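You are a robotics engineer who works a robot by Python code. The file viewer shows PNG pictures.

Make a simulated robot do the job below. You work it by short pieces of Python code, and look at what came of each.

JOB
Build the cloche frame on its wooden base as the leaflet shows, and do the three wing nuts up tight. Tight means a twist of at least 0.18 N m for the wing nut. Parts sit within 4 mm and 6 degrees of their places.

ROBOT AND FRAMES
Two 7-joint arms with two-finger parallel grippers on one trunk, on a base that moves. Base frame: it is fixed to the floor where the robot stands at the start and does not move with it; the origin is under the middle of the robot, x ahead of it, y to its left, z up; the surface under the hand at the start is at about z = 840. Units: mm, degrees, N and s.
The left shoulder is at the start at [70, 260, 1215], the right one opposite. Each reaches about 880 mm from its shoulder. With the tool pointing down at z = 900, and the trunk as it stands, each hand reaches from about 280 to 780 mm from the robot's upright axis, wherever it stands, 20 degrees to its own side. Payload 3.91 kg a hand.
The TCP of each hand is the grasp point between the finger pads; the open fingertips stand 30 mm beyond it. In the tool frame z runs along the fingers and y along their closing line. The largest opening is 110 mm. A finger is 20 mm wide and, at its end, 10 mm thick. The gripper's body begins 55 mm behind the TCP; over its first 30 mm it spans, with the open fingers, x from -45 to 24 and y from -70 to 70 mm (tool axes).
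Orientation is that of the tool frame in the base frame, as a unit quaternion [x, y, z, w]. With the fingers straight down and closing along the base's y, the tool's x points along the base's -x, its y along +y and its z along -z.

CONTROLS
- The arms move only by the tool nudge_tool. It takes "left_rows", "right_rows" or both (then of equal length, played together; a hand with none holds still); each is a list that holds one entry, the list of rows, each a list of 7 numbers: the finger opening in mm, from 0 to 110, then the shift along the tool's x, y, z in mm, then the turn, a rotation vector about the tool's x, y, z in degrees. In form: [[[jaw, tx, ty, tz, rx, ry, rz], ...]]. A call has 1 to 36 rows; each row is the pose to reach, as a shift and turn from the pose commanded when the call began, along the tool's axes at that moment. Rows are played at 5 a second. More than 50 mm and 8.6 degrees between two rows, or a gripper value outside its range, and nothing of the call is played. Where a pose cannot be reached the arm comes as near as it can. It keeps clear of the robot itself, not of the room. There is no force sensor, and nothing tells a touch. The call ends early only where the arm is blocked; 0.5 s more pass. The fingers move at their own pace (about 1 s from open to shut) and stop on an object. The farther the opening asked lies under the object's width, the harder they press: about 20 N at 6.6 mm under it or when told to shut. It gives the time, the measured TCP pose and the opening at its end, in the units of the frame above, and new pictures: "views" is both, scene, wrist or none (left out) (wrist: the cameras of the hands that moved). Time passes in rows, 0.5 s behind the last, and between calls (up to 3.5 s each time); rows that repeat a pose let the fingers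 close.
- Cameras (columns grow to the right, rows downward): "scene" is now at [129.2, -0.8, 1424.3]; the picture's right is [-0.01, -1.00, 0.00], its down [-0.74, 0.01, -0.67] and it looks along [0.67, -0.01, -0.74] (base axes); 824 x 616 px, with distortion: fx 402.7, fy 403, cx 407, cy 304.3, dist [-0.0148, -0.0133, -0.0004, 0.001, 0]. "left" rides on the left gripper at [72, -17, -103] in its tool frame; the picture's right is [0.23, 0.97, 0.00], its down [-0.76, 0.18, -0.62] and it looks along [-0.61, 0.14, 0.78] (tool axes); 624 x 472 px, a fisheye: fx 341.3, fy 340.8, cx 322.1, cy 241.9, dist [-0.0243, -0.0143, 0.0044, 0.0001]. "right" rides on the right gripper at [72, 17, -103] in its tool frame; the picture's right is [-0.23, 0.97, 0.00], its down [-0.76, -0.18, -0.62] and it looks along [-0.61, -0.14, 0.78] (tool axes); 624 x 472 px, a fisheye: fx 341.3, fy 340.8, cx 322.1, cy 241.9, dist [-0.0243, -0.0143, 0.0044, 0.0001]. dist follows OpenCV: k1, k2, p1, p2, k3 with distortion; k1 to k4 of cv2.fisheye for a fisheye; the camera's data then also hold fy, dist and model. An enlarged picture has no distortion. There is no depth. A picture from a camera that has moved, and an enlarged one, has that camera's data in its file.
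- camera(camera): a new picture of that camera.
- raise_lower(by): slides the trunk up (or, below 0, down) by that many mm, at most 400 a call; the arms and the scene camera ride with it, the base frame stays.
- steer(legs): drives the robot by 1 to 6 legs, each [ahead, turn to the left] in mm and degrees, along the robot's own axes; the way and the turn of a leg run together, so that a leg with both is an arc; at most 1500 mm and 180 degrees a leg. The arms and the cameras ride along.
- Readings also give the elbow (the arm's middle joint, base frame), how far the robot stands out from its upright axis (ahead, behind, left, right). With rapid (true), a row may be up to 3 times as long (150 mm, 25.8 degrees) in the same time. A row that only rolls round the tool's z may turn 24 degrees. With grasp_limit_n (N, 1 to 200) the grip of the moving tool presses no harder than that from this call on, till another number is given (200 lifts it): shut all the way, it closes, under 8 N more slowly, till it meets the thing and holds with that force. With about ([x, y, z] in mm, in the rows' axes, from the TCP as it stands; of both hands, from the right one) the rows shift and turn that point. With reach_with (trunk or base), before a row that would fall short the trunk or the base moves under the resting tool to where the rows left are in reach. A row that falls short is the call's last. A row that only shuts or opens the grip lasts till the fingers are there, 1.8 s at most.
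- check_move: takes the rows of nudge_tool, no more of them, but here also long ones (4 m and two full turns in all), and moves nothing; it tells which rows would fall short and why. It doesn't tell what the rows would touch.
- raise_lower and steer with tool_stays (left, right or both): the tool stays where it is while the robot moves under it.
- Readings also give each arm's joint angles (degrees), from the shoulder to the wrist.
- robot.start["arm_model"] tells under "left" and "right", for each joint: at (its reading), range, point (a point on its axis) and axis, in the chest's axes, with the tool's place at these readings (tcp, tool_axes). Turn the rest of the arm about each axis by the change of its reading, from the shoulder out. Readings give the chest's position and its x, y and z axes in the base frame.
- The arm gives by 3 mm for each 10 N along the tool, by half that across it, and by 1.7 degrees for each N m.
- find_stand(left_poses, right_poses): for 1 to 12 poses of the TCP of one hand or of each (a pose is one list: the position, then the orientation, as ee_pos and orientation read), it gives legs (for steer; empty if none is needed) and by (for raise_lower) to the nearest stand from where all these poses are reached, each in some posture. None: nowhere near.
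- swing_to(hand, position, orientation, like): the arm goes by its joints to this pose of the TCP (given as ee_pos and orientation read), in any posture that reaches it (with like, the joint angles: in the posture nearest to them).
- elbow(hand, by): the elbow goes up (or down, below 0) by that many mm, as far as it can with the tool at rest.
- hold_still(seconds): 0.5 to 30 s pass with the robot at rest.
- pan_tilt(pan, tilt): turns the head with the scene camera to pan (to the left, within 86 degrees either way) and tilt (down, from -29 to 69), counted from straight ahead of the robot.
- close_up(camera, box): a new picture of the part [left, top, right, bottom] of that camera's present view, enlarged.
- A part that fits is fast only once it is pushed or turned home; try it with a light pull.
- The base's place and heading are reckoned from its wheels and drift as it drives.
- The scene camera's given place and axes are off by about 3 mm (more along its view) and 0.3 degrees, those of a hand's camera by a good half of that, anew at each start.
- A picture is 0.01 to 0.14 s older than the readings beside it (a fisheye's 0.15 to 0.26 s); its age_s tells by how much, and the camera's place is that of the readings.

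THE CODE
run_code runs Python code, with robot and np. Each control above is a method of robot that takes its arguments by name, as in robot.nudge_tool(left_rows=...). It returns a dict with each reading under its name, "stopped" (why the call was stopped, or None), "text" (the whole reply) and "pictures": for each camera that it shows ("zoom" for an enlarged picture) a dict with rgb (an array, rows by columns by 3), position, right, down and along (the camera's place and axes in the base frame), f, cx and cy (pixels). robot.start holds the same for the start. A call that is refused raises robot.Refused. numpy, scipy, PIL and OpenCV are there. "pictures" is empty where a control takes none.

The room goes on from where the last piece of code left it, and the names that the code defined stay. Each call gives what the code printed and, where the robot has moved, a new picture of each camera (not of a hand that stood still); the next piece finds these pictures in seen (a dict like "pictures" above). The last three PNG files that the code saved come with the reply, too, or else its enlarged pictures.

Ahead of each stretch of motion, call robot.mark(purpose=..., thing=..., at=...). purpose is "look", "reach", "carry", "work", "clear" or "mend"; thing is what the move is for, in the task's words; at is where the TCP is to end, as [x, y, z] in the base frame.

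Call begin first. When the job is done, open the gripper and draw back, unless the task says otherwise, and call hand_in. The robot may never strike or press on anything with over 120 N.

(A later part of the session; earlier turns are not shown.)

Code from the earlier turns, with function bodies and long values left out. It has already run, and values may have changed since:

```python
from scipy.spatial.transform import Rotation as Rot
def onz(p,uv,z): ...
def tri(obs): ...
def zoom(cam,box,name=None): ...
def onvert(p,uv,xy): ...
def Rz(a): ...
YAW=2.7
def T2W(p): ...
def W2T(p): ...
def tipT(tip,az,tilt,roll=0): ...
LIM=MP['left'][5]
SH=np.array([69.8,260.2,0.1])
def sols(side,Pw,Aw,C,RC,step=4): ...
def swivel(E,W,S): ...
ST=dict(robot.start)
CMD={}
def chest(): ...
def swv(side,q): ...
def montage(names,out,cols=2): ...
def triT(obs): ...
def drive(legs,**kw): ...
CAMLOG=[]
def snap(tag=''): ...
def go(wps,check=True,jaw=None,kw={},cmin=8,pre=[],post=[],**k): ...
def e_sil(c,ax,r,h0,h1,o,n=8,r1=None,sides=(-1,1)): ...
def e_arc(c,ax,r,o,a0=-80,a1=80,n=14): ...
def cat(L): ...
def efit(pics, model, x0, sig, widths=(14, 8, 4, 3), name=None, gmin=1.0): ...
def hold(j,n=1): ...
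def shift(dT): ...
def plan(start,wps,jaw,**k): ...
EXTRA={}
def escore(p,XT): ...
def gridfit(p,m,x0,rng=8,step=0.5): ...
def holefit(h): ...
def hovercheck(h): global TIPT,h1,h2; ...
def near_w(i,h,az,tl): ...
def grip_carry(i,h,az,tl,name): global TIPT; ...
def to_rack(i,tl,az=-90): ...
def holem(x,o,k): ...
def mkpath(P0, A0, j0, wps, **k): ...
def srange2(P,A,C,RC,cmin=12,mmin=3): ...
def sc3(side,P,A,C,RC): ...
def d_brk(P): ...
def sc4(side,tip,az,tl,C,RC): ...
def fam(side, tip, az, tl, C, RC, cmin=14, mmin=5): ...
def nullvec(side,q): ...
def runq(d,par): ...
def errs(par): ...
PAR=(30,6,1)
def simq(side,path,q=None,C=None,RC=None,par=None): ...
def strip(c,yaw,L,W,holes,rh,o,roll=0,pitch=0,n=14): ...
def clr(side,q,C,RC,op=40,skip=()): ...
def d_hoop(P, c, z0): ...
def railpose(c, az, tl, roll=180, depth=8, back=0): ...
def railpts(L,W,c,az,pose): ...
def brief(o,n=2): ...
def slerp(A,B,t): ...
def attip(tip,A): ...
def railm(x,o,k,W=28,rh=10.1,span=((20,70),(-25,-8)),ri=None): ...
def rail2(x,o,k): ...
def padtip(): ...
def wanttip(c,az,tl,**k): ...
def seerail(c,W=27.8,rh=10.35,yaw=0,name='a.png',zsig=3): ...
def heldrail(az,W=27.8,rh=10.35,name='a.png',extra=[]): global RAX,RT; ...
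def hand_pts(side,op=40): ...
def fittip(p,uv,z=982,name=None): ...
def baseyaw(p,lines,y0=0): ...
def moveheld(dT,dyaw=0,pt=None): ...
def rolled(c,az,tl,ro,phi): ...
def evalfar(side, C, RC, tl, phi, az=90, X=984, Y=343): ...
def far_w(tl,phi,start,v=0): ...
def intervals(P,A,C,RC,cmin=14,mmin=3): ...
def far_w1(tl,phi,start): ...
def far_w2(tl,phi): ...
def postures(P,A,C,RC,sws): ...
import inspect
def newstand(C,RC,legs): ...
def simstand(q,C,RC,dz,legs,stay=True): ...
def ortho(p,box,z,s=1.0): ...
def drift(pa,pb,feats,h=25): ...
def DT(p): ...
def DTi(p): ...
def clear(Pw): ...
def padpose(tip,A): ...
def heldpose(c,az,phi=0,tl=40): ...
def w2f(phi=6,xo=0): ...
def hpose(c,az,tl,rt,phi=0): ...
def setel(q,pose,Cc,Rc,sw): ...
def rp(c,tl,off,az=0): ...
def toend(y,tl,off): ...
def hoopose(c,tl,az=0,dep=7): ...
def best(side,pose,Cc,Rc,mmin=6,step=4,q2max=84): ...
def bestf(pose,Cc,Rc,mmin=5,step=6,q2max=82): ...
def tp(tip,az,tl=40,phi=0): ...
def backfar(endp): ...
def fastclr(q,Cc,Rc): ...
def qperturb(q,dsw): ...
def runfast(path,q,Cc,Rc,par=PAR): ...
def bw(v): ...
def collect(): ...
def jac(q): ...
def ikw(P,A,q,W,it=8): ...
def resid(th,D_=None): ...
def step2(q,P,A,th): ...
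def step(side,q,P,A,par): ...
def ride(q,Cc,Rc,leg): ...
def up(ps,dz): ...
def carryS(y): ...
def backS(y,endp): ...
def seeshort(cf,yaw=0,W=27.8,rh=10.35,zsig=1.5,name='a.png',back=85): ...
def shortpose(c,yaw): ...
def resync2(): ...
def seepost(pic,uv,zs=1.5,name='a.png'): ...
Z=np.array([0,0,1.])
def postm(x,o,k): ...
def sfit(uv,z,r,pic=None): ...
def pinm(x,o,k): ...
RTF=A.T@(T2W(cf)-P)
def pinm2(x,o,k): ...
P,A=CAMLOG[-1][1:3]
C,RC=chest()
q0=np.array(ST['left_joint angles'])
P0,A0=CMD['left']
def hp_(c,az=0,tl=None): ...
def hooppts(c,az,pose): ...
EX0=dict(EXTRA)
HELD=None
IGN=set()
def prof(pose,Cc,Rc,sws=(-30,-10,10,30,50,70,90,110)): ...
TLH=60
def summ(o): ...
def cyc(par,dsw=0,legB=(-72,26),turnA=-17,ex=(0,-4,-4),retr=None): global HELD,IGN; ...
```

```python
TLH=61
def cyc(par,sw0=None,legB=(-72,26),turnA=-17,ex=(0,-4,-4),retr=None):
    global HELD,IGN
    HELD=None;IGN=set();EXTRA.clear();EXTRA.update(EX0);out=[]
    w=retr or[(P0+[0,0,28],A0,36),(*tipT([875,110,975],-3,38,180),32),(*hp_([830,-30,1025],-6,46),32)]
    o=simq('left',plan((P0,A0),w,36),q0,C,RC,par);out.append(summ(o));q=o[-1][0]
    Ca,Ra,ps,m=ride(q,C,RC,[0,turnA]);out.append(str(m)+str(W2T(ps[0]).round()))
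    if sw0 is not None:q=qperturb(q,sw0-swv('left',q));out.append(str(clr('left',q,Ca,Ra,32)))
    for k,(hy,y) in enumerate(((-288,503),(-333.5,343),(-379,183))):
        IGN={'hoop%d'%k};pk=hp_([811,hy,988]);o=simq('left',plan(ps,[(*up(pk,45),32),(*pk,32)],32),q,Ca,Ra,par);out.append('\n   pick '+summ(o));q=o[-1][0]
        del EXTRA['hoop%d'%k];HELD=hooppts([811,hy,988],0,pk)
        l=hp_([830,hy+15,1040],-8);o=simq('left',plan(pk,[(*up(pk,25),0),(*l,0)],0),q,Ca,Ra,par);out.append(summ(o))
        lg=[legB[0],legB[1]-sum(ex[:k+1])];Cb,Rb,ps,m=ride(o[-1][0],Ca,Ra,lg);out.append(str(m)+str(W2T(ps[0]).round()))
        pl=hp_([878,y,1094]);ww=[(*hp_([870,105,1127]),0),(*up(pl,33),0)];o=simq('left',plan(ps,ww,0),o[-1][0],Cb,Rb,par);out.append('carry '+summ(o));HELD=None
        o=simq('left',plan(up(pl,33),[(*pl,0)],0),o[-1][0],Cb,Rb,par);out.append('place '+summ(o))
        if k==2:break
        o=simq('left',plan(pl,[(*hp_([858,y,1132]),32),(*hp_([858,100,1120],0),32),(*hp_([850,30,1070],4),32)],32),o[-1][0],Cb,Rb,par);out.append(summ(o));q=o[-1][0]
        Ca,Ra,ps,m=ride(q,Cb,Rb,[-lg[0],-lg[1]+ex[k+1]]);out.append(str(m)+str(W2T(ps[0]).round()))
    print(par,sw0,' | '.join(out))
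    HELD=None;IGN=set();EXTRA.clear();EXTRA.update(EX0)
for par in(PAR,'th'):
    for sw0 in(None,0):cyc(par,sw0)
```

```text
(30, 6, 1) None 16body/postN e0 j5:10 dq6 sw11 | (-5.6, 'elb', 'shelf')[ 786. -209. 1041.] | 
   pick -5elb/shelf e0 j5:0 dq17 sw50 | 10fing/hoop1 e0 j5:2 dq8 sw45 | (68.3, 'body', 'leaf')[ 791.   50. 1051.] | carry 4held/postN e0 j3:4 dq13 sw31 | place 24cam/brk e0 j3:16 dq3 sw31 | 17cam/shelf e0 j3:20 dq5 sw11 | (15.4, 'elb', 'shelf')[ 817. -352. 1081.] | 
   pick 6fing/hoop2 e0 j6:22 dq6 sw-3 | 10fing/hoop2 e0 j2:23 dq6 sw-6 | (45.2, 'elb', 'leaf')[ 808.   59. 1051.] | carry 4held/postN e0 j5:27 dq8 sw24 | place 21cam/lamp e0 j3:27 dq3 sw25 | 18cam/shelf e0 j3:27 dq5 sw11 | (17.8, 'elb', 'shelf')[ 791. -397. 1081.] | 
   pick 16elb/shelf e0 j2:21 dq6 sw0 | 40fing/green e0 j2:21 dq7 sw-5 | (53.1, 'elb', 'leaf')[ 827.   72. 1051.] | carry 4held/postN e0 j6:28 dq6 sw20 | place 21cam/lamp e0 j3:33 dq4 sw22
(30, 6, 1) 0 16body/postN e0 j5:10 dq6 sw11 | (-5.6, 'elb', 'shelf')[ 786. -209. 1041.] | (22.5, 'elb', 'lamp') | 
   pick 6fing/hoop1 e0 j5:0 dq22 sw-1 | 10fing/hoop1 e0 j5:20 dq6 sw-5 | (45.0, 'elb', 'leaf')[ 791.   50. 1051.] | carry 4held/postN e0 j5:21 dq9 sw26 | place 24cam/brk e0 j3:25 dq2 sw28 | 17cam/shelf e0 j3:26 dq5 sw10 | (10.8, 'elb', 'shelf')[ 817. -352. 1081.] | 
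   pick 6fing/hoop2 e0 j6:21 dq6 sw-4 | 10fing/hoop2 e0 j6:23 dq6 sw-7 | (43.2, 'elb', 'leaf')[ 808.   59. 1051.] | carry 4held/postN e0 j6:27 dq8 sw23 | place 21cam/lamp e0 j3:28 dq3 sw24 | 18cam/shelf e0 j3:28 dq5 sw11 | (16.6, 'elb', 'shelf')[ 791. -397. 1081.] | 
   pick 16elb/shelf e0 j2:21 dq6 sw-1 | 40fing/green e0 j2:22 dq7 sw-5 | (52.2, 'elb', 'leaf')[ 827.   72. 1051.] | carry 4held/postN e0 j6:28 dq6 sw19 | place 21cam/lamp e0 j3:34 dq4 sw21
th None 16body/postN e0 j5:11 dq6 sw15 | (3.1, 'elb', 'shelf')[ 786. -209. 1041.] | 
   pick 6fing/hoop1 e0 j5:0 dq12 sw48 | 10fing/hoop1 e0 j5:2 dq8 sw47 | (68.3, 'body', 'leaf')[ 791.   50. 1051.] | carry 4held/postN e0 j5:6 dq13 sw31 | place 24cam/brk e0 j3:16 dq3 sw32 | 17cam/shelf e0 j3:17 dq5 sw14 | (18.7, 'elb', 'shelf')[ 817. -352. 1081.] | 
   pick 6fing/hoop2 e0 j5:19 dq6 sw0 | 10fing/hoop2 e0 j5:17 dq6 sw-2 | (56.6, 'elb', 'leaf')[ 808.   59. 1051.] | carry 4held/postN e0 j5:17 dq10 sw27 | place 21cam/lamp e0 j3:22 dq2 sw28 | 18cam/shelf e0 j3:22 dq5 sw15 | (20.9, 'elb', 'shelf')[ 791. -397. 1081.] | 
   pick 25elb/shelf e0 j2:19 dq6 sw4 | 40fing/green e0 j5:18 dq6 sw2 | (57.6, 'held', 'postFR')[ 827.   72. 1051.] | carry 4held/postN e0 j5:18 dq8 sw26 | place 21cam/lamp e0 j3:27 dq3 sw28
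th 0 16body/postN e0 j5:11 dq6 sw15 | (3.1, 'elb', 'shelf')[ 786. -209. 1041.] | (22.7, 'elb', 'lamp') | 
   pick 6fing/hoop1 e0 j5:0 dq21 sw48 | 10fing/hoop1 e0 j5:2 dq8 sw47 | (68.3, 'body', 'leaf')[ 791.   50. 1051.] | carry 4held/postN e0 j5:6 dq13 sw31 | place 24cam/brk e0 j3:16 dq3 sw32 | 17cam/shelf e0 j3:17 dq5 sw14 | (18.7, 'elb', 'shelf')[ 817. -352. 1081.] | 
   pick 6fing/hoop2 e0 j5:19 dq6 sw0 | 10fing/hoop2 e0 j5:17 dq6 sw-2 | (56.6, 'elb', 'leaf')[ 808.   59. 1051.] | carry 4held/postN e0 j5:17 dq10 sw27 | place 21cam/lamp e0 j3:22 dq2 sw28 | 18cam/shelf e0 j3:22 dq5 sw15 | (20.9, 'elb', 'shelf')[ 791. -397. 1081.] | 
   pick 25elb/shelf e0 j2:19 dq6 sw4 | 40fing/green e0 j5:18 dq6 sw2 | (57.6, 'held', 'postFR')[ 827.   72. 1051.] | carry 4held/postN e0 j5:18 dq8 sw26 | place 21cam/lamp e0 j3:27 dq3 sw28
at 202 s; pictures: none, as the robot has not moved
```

```python
def heading(Rc):return np.degrees(np.arctan2(Rc[1,0],Rc[0,0]))
def legto(Cc,Rc,x,h):
    t=h-heading(Rc);return [(x-Cc[0])/np.cos(np.radians(heading(Rc)+t/2)),t]
def cyc(par,sw0=None,As=((160,-28),(165,-32),(165,-37)),B=(118,-3),ytr=-50):
    global HELD,IGN
    HELD=None;IGN=set();EXTRA.clear();EXTRA.update(EX0);out=[]
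    w=[(P0+[0,0,28],A0,36),(*tipT([878,110,975],-3,38,180),32),(*hp_([860,ytr,1025],-4,50),32)]
    o=simq('left',plan((P0,A0),w,36),q0,C,RC,par);out.append(summ(o));q=o[-1][0]
    if sw0 is not None:q=qperturb(q,sw0-swv('left',q));out.append(str(clr('left',q,C,RC,32)))
    Ca,Ra,ps,m=ride(q,C,RC,legto(C,RC,*As[0]));out.append(str(m)+str(W2T(ps[0]).round()))
    for k,(hy,y) in enumerate(((-288,503),(-333.5,343),(-379,183))):
        IGN={'hoop%d'%k};pk=hp_([811,hy,988]);o=simq('left',plan(ps,[(*up(pk,45),32),(*pk,32)],32),q,Ca,Ra,par);out.append('\n   pick '+summ(o));q=o[-1][0]
        del EXTRA['hoop%d'%k];HELD=hooppts([811,hy,988],0,pk)
        l=hp_([825,hy+10,1040],-6);o=simq('left',plan(pk,[(*up(pk,25),0),(*l,0)],0),q,Ca,Ra,par);out.append(summ(o))
        Cb,Rb,ps,m=ride(o[-1][0],Ca,Ra,legto(Ca,Ra,*B));out.append(str(m)+str(W2T(ps[0]).round()));HELD=None
        pl=hp_([878,y,1094]);ww=[(*hp_([870,105,1127]),0),(*up(pl,33),0),(*pl,0)];o=simq('left',plan(ps,ww,0),o[-1][0],Cb,Rb,par);out.append('carry '+summ(o))
        if k==2:break
        o=simq('left',plan(pl,[(*hp_([858,y,1132]),32),(*hp_([858,100,1120],0),32),(*hp_([845,40,1060],8),32)],32),o[-1][0],Cb,Rb,par);out.append(summ(o));q=o[-1][0]
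        Ca,Ra,ps,m=ride(q,Cb,Rb,legto(Cb,Rb,*As[k+1]));out.append(str(m)+str(W2T(ps[0]).round()))
    print(par,sw0,' | '.join(out))
    HELD=None;IGN=set();EXTRA.clear();EXTRA.update(EX0)
for par in(PAR,'th'):
    for sw0 in(None,-3):cyc(par,sw0)
```

```text
(30, 6, 1) None 17body/postN e0 j5:20 dq4 sw8 | (30.4, 'elb', 'shelf')[ 778. -210. 1040.] | 
   pick 6fing/hoop1 e0 j5:14 dq10 sw13 | 10fing/hoop1 e0 j2:18 dq5 sw8 | (88.7, 'elb', 'leaf')[ 819.   37. 1051.] | carry 13cam/lamp e0 j3:21 dq8 sw29 | 17cam/shelf e0 j3:24 dq5 sw8 | (32.8, 'fing', 'hoop1')[ 798. -325. 1071.] | 
   pick 6fing/hoop2 e0 j2:19 dq6 sw3 | 10fing/hoop2 e0 j2:20 dq6 sw0 | (68.9, 'elb', 'leaf')[ 831.   47. 1051.] | carry 13cam/lamp e0 j3:28 dq7 sw24 | 18cam/shelf e0 j3:28 dq5 sw9 | (33.9, 'fing', 'hoop2')[ 768. -382. 1071.] | 
   pick 32fing/green e0 j2:18 dq7 sw6 | 39fing/green e0 j2:19 dq6 sw0 | (44.7, 'held', 'postFR')[ 849.   73. 1051.] | carry 13cam/lamp e0 j2:29 dq7 sw21
(30, 6, 1) -3 17body/postN e0 j5:20 dq4 sw8 | (66.0, 'elb', 'shelf') | (45.3, 'fing', 'hoop0')[ 778. -210. 1040.] | 
   pick 6fing/hoop1 e0 j2:20 dq9 sw4 | 10fing/hoop1 e0 j2:21 dq5 sw1 | (72.9, 'elb', 'leaf')[ 819.   37. 1051.] | carry 13cam/lamp e0 j3:25 dq6 sw28 | 17cam/shelf e0 j3:26 dq5 sw8 | (32.8, 'fing', 'hoop1')[ 798. -325. 1071.] | 
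   pick 6fing/hoop2 e0 j2:19 dq6 sw2 | 10fing/hoop2 e0 j2:20 dq6 sw-1 | (67.7, 'elb', 'leaf')[ 831.   47. 1051.] | carry 13cam/lamp e0 j3:29 dq7 sw24 | 18cam/shelf e0 j3:29 dq5 sw8 | (33.9, 'fing', 'hoop2')[ 768. -382. 1071.] | 
   pick 32fing/green e0 j2:18 dq7 sw5 | 39fing/green e0 j2:19 dq6 sw0 | (44.7, 'held', 'postFR')[ 849.   73. 1051.] | carry 13cam/lamp e0 j2:29 dq7 sw20
th None 17body/postN e0 j5:19 dq4 sw13 | (29.5, 'elb', 'shelf')[ 778. -210. 1040.] | 
   pick 6fing/hoop1 e0 j5:11 dq11 sw20 | 10fing/hoop1 e0 j2:16 dq5 sw19 | (91.3, 'held', 'wall')[ 819.   37. 1051.] | carry 13cam/lamp e0 j3:17 dq9 sw31 | 17cam/shelf e0 j3:20 dq5 sw12 | (32.8, 'fing', 'hoop1')[ 798. -325. 1071.] | 
   pick 6fing/hoop2 e0 j2:18 dq7 sw6 | 10fing/hoop2 e0 j2:18 dq5 sw6 | (78.6, 'held', 'wall')[ 831.   47. 1051.] | carry 13cam/lamp e0 j3:22 dq8 sw28 | 18cam/shelf e0 j3:22 dq5 sw14 | (33.9, 'fing', 'hoop2')[ 768. -382. 1071.] | 
   pick 32fing/green e0 j2:17 dq7 sw11 | 39fing/green e0 j2:17 dq6 sw10 | (44.7, 'held', 'postFR')[ 849.   73. 1051.] | carry 13cam/lamp e0 j5:25 dq8 sw28
th -3 17body/postN e0 j5:19 dq4 sw13 | (66.0, 'elb', 'shelf') | (45.3, 'fing', 'hoop0')[ 778. -210. 1040.] | 
   pick 6fing/hoop1 e0 j2:21 dq9 sw3 | 10fing/hoop1 e0 j2:21 dq4 sw3 | (77.3, 'elb', 'leaf')[ 819.   37. 1051.] | carry 13cam/lamp e0 j3:23 dq7 sw29 | 17cam/shelf e0 j3:23 dq5 sw11 | (32.8, 'fing', 'hoop1')[ 798. -325. 1071.] | 
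   pick 6fing/hoop2 e0 j2:18 dq7 sw5 | 10fing/hoop2 e0 j2:19 dq5 sw4 | (78.6, 'held', 'wall')[ 831.   47. 1051.] | carry 13cam/lamp e0 j3:22 dq8 sw28 | 18cam/shelf e0 j3:23 dq5 sw14 | (33.9, 'fing', 'hoop2')[ 768. -382. 1071.] | 
   pick 32fing/green e0 j2:17 dq7 sw10 | 39fing/green e0 j2:17 dq6 sw9 | (44.7, 'held', 'postFR')[ 849.   73. 1051.] | carry 13cam/lamp e0 j5:25 dq8 sw28
at 202 s; pictures: none, as the robot has not moved
```

```python
HELD=None;IGN=set()
w=[(P0+[0,0,28],A0,36),(*tipT([878,110,975],-3,38,180),36),(*hp_([860,-55,1035],-3,52),36)]
robot.mark(purpose='clear',thing='second short rail',at=w[-1][0].round().tolist())
r=go(w,v=36,jaw=36,pre=hold(36),cmin=10)
zs=zoom('scene',[110,215,350,375],'b.png')
REFS=robot.camera(camera='scene')['pictures']['scene']
C,RC=chest();lg=legto(C,RC,160,-28);print(lg,ride(np.array(ST['left_joint angles']),C,RC,lg)[3])
```

```text
11 rows; sim end [ 70.  17. -92.  90. -68. -70. -17.] sw8 min (11.2, 'body', 'postNR') every row is in reach
t 204.7 left tipT [ 866.75  -52.81 1029.75] err [-0.19  1.35 -0.75] [0.25, 0.2, 0.04] open 36.2 q [69.6, 17.3, -91.5, 89.9, -66.6, -70.4, -19.0] sw 7 clr (42.8, 'elb', 'shelf') cz 1407.0 stopped None
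[np.float64(-37.05338631795612), np.float64(-15.830408772398968)] (33.1, 'elb', 'shelf')
at 205 s; pictures: scene, left, b.png
```

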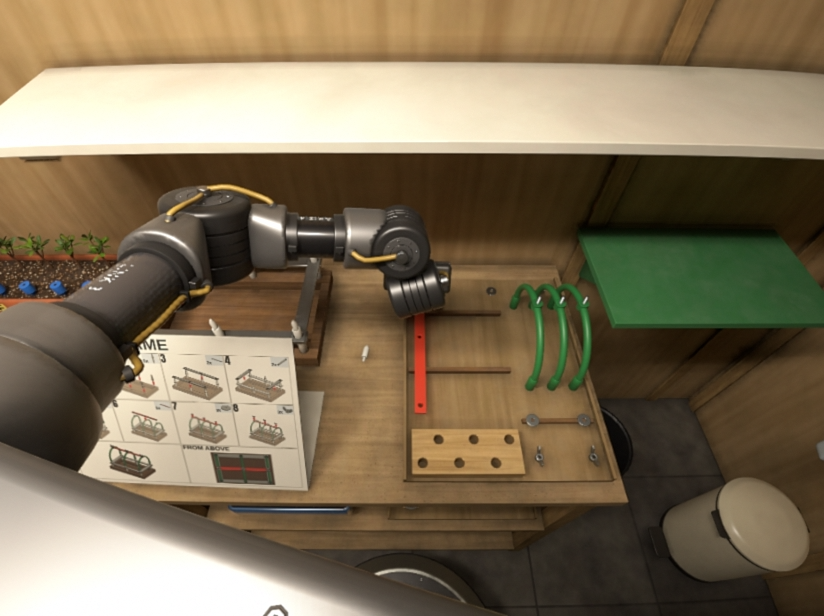

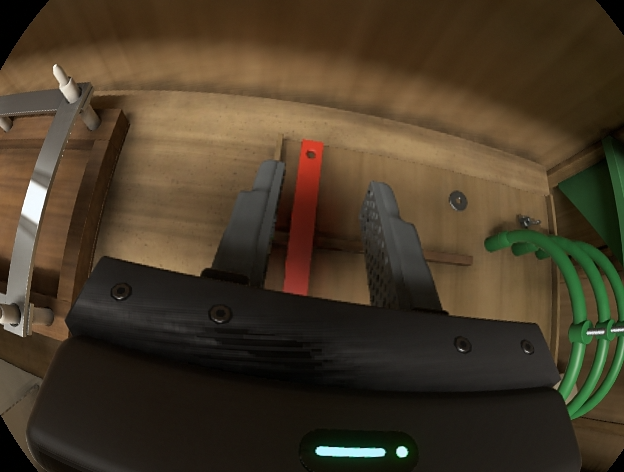

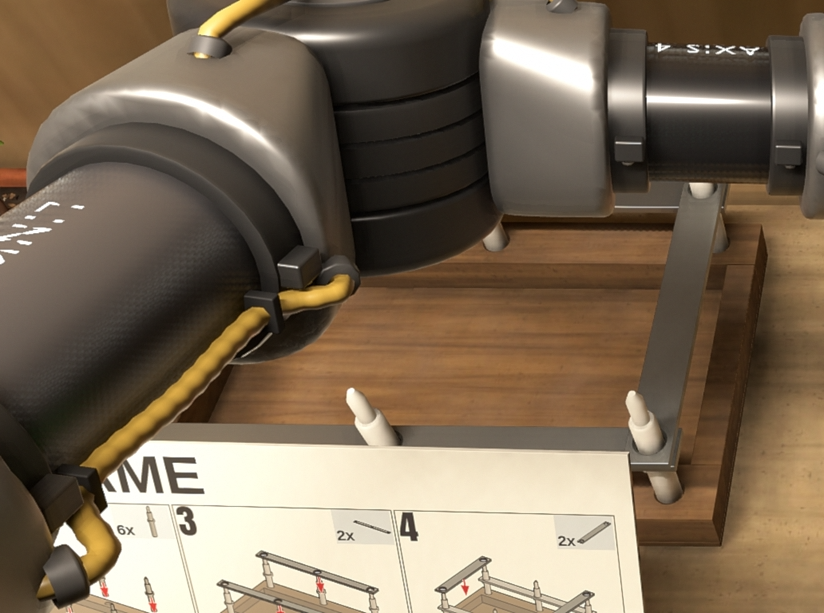

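```python
HS0=zoom('scene',[495,265,615,400],'a.png');HL0=zoom('left',[470,200,624,430],'b.png')
robot.mark(purpose='reach',thing='first hoop',at=hp_([811,-288,988])[0].round().tolist())
r=drive([[round(float(lg[0])),round(float(lg[1]),1)]]);resync2();p=snap('beside hoop0')
HL1=zoom('left',[330,100,624,420],'c.png')
```

```text
t 206.2 left tipT [ 798.53 -225.27 1030.37] err [-0.78  0.81 -0.15] [0.21, 0.08, -0.21] open 36.2 q [69.6, 17.3, -91.5, 89.9, -66.5, -70.4, -19.1] sw 7 clr (33.5, 'elb', 'shelf') cz 1406.8 stopped None
t 206.2 right tipT [ 253.3  -628.92 1127.5 ] err [-3.17  1.66  0.4 ] [-0.02, 0.01, 0.0] open 110.1 q [128.1, 69.2, -137.7, 116.8, -74.1, 6.2, 133.0] sw 30 clr (439.3, 'body', 'table') cz 1406.8 stopped None
None [161.8, 1.8, -28.2] [161.5, 2.1, 1406.8] [[0.8814, -0.4725, -0.0012], [0.4725, 0.8814, -0.0004], [0.0012, -0.0002, 1.0]]
resync by [-0.28  0.81 -0.67]
cam-cmd [ 0.5  -0.   -0.52] [-0.03  0.09  0.01] cam-meas [ 1.01 -0.01 -1.04] [-0.06  0.19  0.02]
at 206 s; pictures: scene, right, left, a.png, b.png, c.png
```

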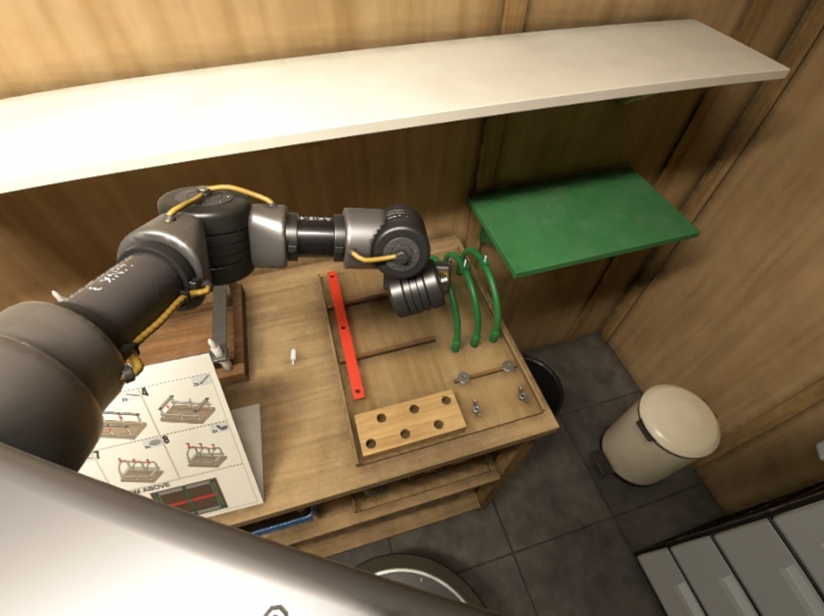

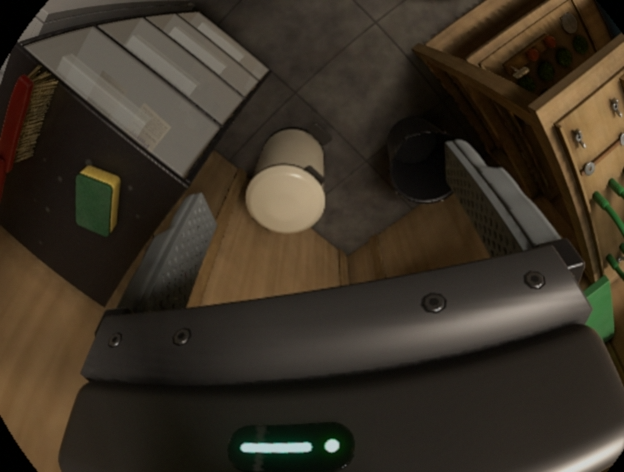

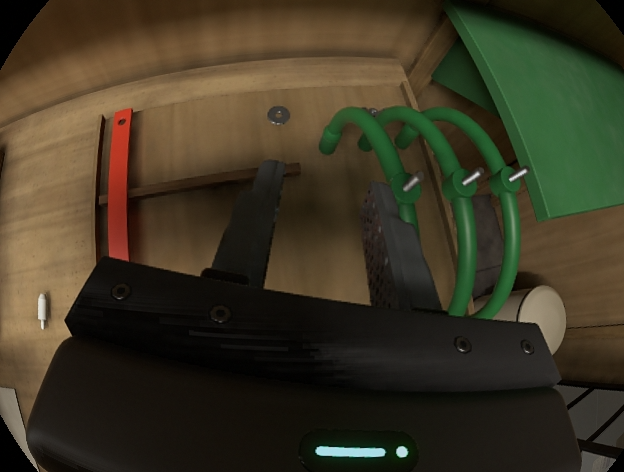

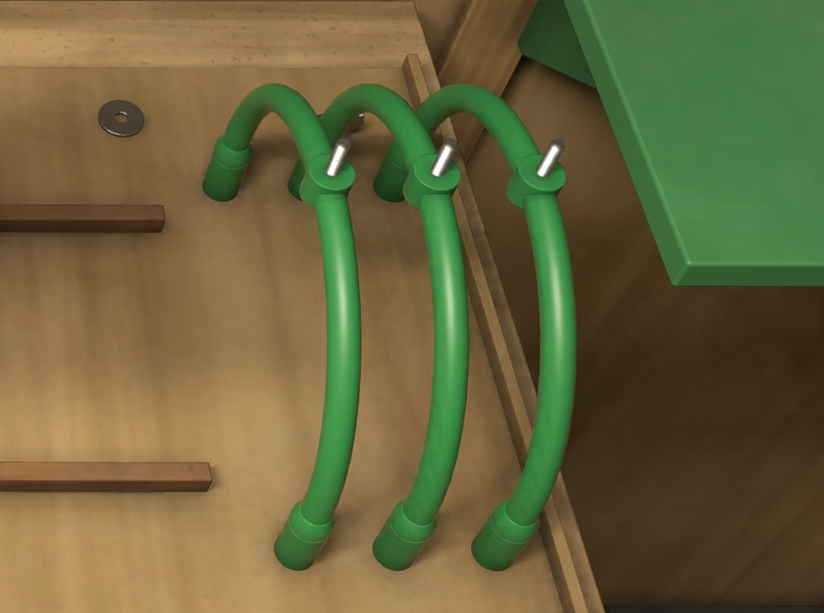

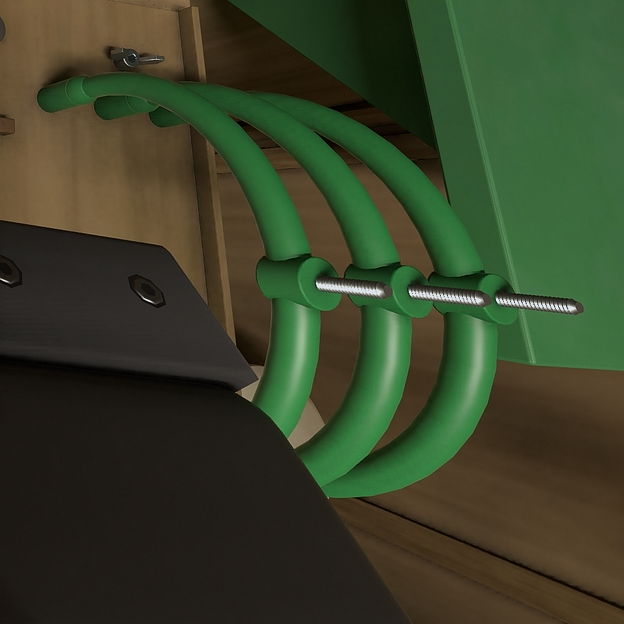

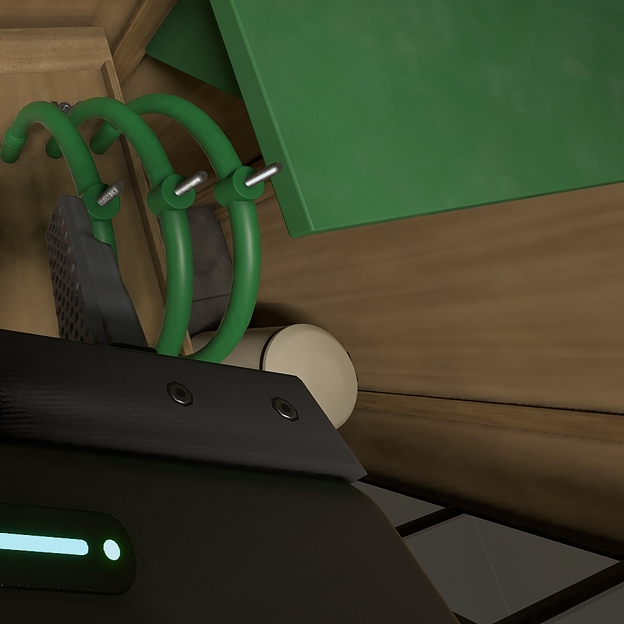

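```python
HL2=zoom('left',[375,150,445,220],'a.png');HL3=zoom('left',[305,95,385,175],'b.png');HL4=zoom('left',[435,150,535,215],'c.png')
for pic,uvs in[(HL0,[(317,284),(390,291)]),(HS0,[(331,174),(345,141)])]:
    print([W2T(onvert(pic,uv,T2W([809,-287,0])[:2])) if False else None for uv in uvs])
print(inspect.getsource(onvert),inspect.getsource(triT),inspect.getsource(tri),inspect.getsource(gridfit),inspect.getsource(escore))
```

```text
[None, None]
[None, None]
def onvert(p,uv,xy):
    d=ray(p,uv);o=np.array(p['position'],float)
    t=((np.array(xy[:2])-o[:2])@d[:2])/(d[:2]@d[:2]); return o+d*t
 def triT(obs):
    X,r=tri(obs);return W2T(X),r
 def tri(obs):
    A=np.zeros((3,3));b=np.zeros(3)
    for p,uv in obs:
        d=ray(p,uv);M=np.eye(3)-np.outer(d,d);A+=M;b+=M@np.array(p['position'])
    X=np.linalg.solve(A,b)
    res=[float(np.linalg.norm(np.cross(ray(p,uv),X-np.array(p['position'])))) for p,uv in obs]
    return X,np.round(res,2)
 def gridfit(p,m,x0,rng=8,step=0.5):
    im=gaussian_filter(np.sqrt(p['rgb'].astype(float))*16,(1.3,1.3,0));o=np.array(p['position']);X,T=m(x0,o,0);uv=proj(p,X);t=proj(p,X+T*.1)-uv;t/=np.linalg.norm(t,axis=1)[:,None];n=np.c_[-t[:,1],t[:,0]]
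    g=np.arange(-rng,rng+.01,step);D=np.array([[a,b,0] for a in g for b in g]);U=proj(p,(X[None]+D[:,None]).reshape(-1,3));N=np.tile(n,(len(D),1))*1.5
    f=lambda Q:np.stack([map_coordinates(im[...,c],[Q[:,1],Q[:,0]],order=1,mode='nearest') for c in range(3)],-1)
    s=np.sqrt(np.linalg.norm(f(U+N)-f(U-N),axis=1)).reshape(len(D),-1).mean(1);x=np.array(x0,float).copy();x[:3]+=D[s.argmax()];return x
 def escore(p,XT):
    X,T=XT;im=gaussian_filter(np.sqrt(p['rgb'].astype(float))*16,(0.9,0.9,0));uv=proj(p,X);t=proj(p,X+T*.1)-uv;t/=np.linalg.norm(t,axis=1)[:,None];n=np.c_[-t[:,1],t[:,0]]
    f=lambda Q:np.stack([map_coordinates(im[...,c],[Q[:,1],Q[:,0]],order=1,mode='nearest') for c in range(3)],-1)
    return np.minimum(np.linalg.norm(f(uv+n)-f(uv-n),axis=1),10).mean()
at 206 s; pictures: a.png, b.png, c.png
```

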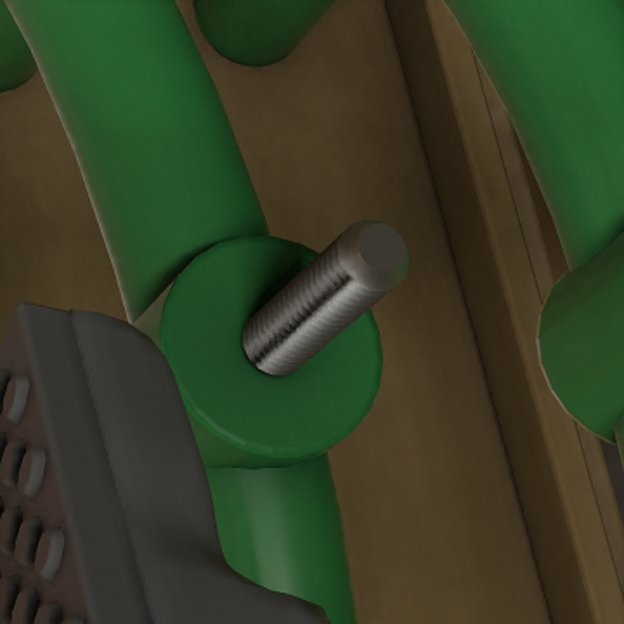

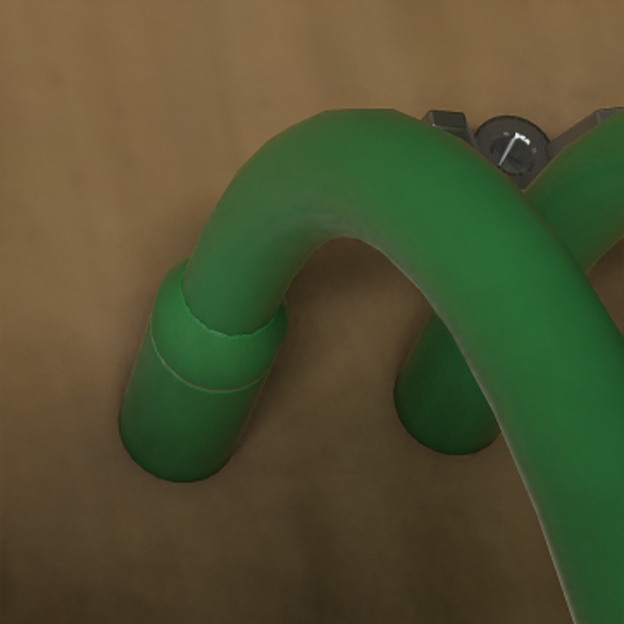

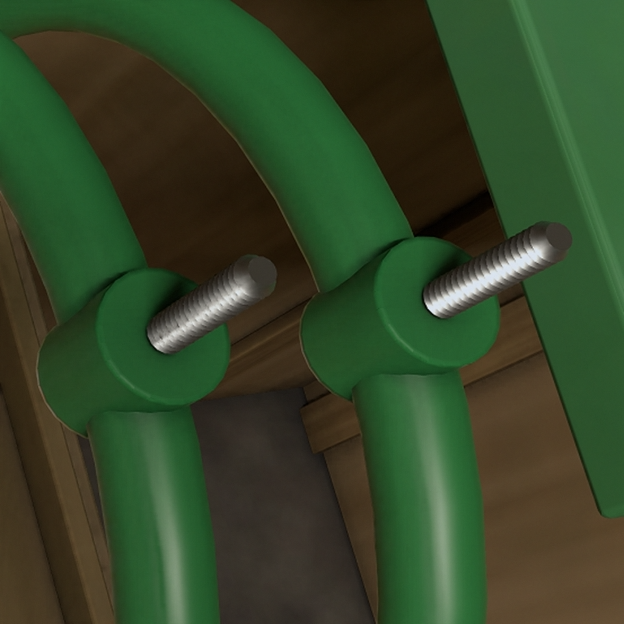

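```python
for nm,obs in[('b0',[(HL0,(317,284)),(HL2,(271,348))]),('t0',[(HL0,(387,291)),(HL2,(379,245))]),('b1',[(HL0,(410,292)),(HL4,(164,335))]),('t1',[(HL0,(486,300)),(HL4,(261,276))]),('b2',[(HL0,(497,298)),(HL4,(437,302))]),('t2',[(HL0,(579,307)),(HL4,(558,240))]),
  ('b0s',[(HL0,(317,284)),(HS0,(331,175))]),('t0s',[(HL0,(387,291)),(HS0,(346,142))])]:print(nm,triT(obs))
for uv in[(173,432)]:print('far foot',W2T(onz(HL3,uv,850)))
for uv in[(221,185),(295,550),(307,184),(394,550),(392,184),(492,550)]:print(W2T(onz(HS0,uv,847)))
def bossm(x,o,k):
    c=np.array(x[:3]);return cat([e_arc(c,Z,x[3],o,-180,170,30),e_sil(c,Z,x[4],2,x[5]-4,o,8),e_arc(c+Z*x[5],Z,x[6],o,-180,150,12)])
X,_=tri([(HL0,(497,298)),(HL4,(437,302))])
x=efit([HL4],bossm,[*X,10.7,3,24,2.1],[2,2,.01,1,.5,5,.5],widths=(8,4,3),name='a.png');print(W2T(x[:3]),x[3:])
X,_=tri([(HL0,(317,284)),(HL2,(271,348))])
x=efit([HL2],bossm,[*X,10.7,3,24,2.1],[2,2,.01,1,.5,5,.5],widths=(8,4,3),name='b.png');print(W2T(x[:3]),x[3:])
```

```text
b0 (array([ 803.47, -282.2 ,  998.8 ]), array([0.73, 0.73]))
t0 (array([ 803.63, -281.3 , 1019.8 ]), array([0.58, 0.58]))
b1 (array([ 803.52, -324.99, 1000.25]), array([0.72, 0.72]))
t1 (array([ 803.2 , -324.21, 1020.38]), array([0.21, 0.21]))
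b2 (array([ 803.74, -367.86, 1000.98]), array([0.2, 0.2]))
t2 (array([ 803.4 , -366.92, 1021.17]), array([0.04, 0.04]))
b0s (array([ 802.15, -284.81,  995.42]), array([1.1, 1.1]))
t0s (array([ 802.77, -285.58, 1016.32]), array([0.5, 0.5]))
far foot [ 907.69 -283.76  850.  ]
[ 910.63 -285.08  847.  ]
[ 698.66 -285.34  847.  ]
[ 911.46 -330.82  847.  ]
[ 698.82 -330.77  847.  ]
[ 911.62 -375.93  847.  ]
[ 698.99 -375.74  847.  ]
  fit n 37 med 0.36 inl 0.78 sd [0.04 0.06 0.01 0.04 0.03 0.09 0.07]
[ 803.92 -367.51 1000.98] [10.14  2.8  24.15  2.15]
  fit n 34 med 0.42 inl 0.71 sd [0.02 0.04 0.01 0.03 0.03 0.09 0.03]
[ 803.71 -282.28  998.8 ] [10.56  3.28 23.75  2.38]
at 206 s; pictures: a.png, b.png
```

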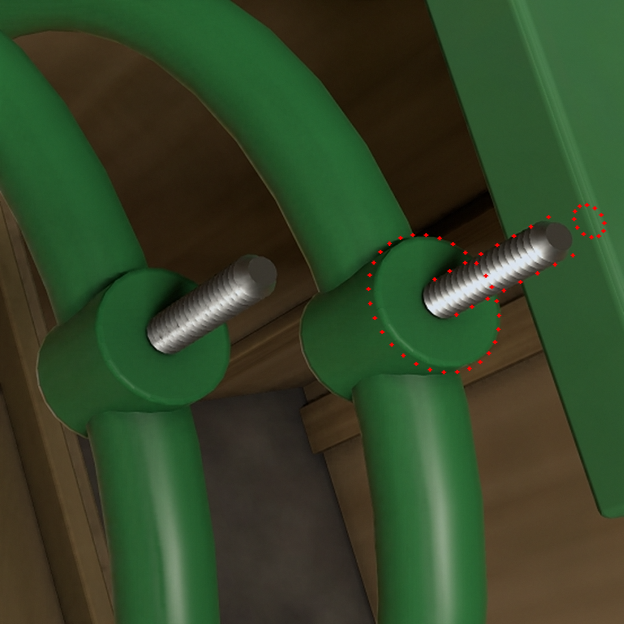

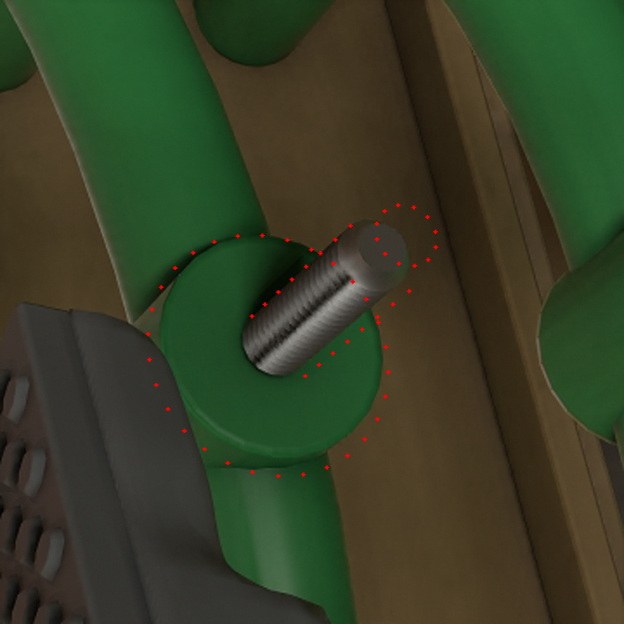

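```python
HD=dict(H=148.,rb=10.,L=21.,rs=2.9,rt=7.,R=105.,zc=33.,rk=10.,hk=26.)
def hoopR(x):return Rz(x[3])@Rot.from_euler('xy',x[4:6],degrees=True).as_matrix()
def hoopm(x,o,parts,D=None):
    # x: boss-top centre (world), yaw, roll, pitch
    D=D or HD;R=hoopR(x);c=np.array(x[:3]);f=lambda v:c+R@np.array(v,float);up_=R[:,2];L=[]
    if 'boss' in parts:L+=[e_arc(c,up_,D['rb'],o,-180,170,28),e_sil(c,up_,D['rs'],3,D['L']-4,o,5),e_arc(c+up_*D['L'],up_,2.1,o,-180,150,10)]
    for nm,a0,a1 in(('far',14,72),('near',108,166)):
        if nm in parts:
            X=[];T=[]
            for a in np.radians(np.linspace(a0,a1,16)):
                p_=f([D['R']*np.cos(a),0,D['zc']-D['H']+D['R']*np.sin(a)]);t=R@[-np.sin(a),0,np.cos(a)];v=o-p_;v=v-t*(v@t);d=np.linalg.norm(v);v/=d;n=np.cross(t,v);k=D['rt']/d
                for s in(-1,1):X.append(p_+D['rt']*(k*v+s*np.sqrt(1-k*k)*n));T.append(t)
            L.append((np.array(X),np.array(T)))
    for nm,s in(('ffoot',1),('nfoot',-1)):
        if nm in parts:
            b=f([s*D['R'],0,-D['H']]);L+=[e_arc(b,up_,D['rk'],o,-85,85,16),e_sil(b,up_,D['rk'],3,D['hk']-4,o,6)]
    return cat(L)
HL5=zoom('left',[300,90,440,230])
keys=['H','rb','L','rs','rt','zc','rk'];pics=[HL2,HL3,HL5,HL0];prt=[('boss',),('ffoot',),('far',),('boss','far','ffoot')]
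def mm(x,o,k):
    D=dict(HD);D.update(dict(zip(keys,x[7:])));c=x[:3]+(x[4:7] if k==3 else 0);return hoopm([*c,x[3],0,0],o,prt[k],D)
x0=[*T2W([803.6,-282.3,998.5]),YAW,0,0,0]+[HD[k] for k in keys]
x=efit(pics,mm,x0,[2,2,2,1,2,2,1,3,.5,1,.3,.5,3,.7],widths=(10,6,4,3),name='f%d.png');print(W2T(x[:3]),x[3]-YAW,x[4:7],dict(zip(keys,x[7:].round(2))));montage(['f0.png','f1.png','f2.png','f3.png'],'a.png')
```

```text
fit n 204 med 0.44 inl 0.83 sd [0.15 0.22 0.41 0.08 0.16 0.38 0.36 0.22 0.03 0.08 0.02 0.03 0.18 0.04]
[ 805.17 -283.93  996.54] -0.1289673207999651 [-1.72 -0.06  1.7 ] {'H': np.float64(145.21), 'rb': np.float64(9.87), 'L': np.float64(19.75), 'rs': np.float64(2.89), 'rt': np.float64(6.84), 'zc': np.float64(30.77), 'rk': np.float64(10.33)}
at 206 s; pictures: f2.png, f3.png, a.png
```

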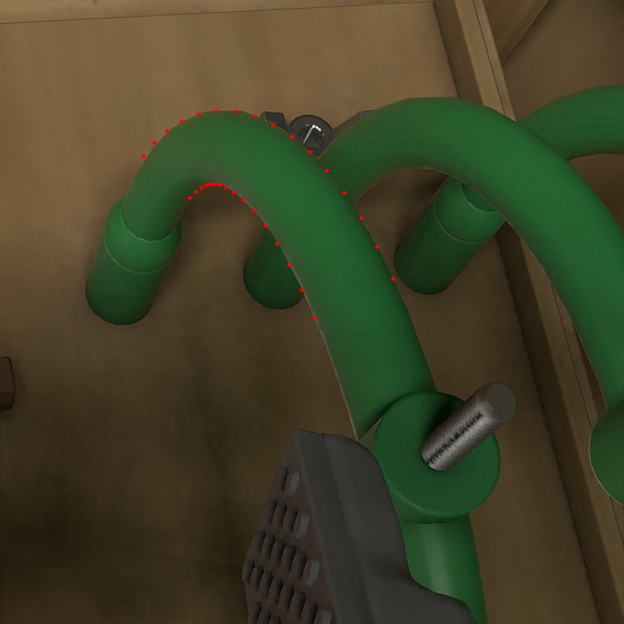

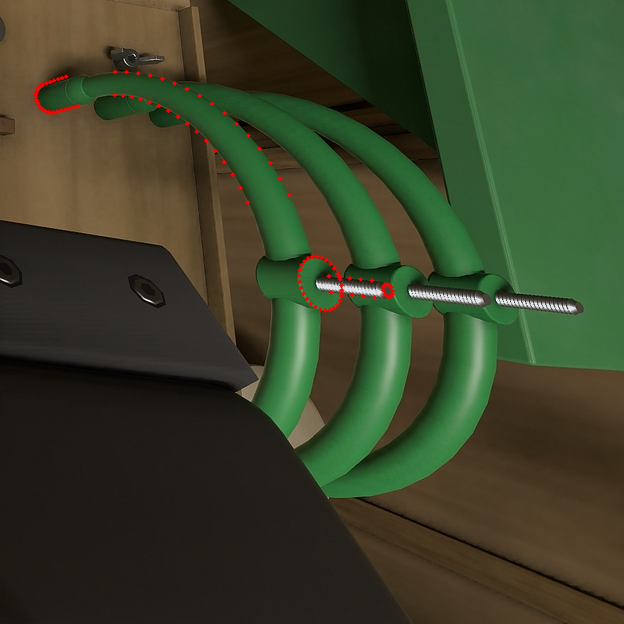

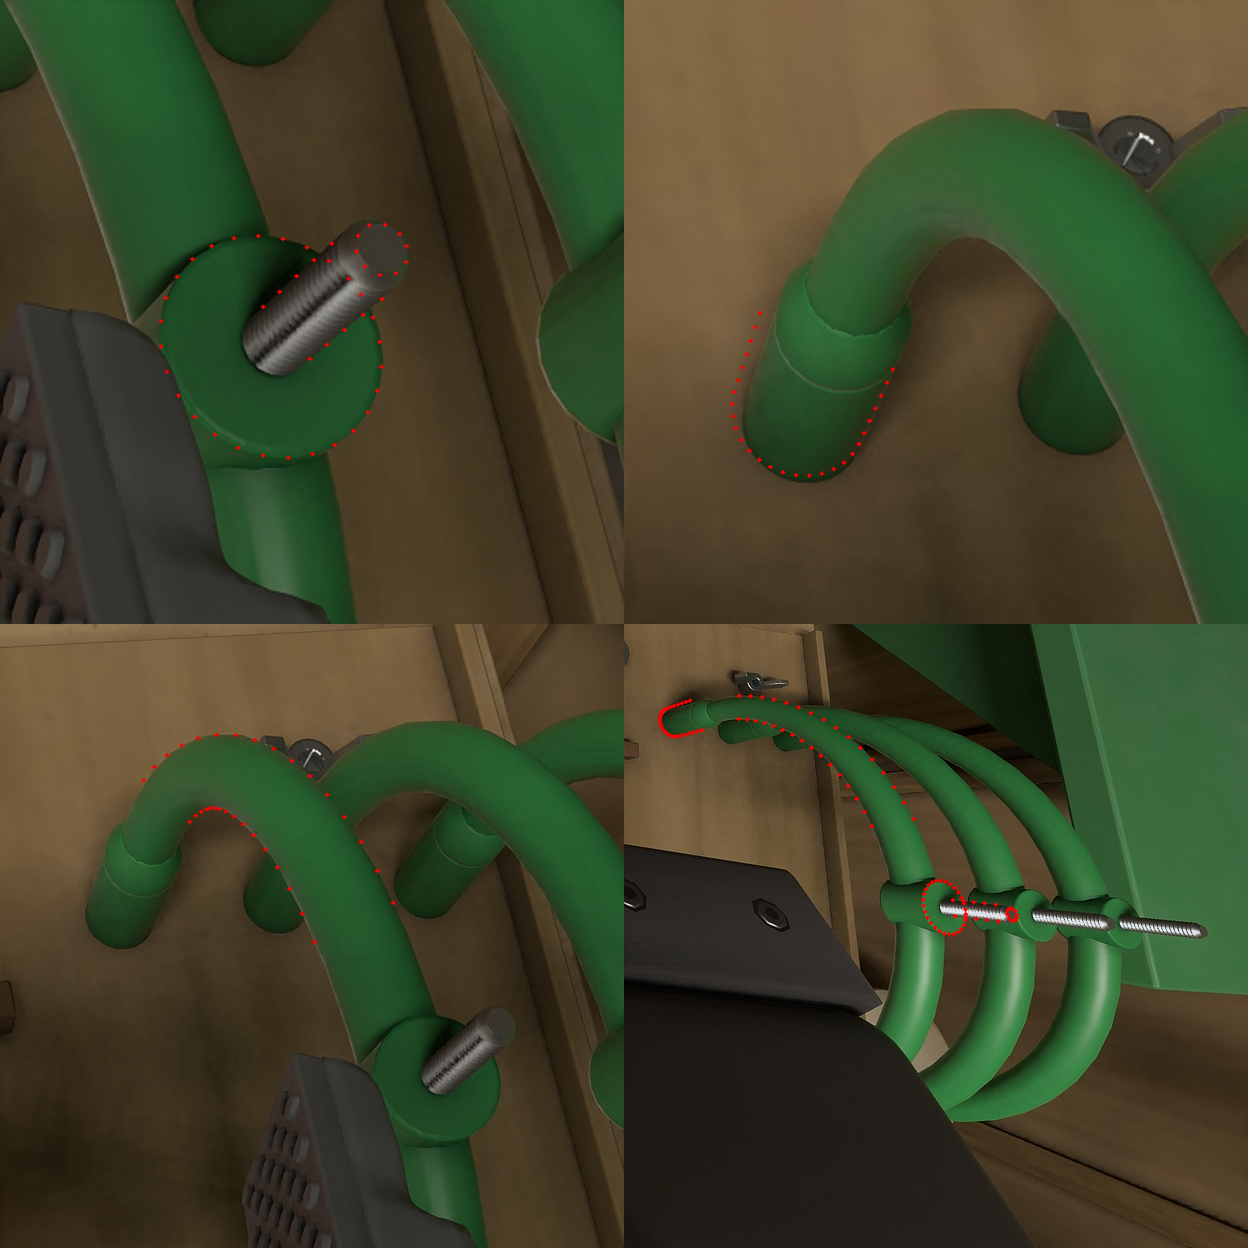

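```python
HD.update(H=146,rb=10,L=20,rs=2.95,rt=6.95,zc=31,rk=10)
HL6=zoom('left',[430,100,540,210])
keys=['H','L','zc','rk'];pics=[HL2,HL3,HL5];prt=[('boss',),('ffoot','far'),('far','ffoot')]
def mm(x,o,k):
    D=dict(HD);D.update(dict(zip(keys,x[4:])));return hoopm([*x[:4],0,0],o,prt[k],D)
x0=[*T2W([805.4,-284.2,996]),YAW-.6]+[HD[k] for k in keys]
x=efit(pics,mm,x0,[2,2,2,1,3,1,3,.7],widths=(16,10,6,4,3),name='f%d.png');print(W2T(x[:3]),x[3]-YAW,dict(zip(keys,x[4:].round(2))));montage(['f0.png','f1.png','f2.png'],'a.png')
```

```text
fit n 149 med 0.40 inl 0.78 sd [0.08 0.11 0.22 0.05 0.14 0.08 0.11 0.03]
[ 805.42 -284.22  996.08] -0.7606459116984998 {'H': np.float64(149.96), 'L': np.float64(20.17), 'zc': np.float64(34.83), 'rk': np.float64(9.26)}
at 206 s; pictures: f1.png, f2.png, a.png
```

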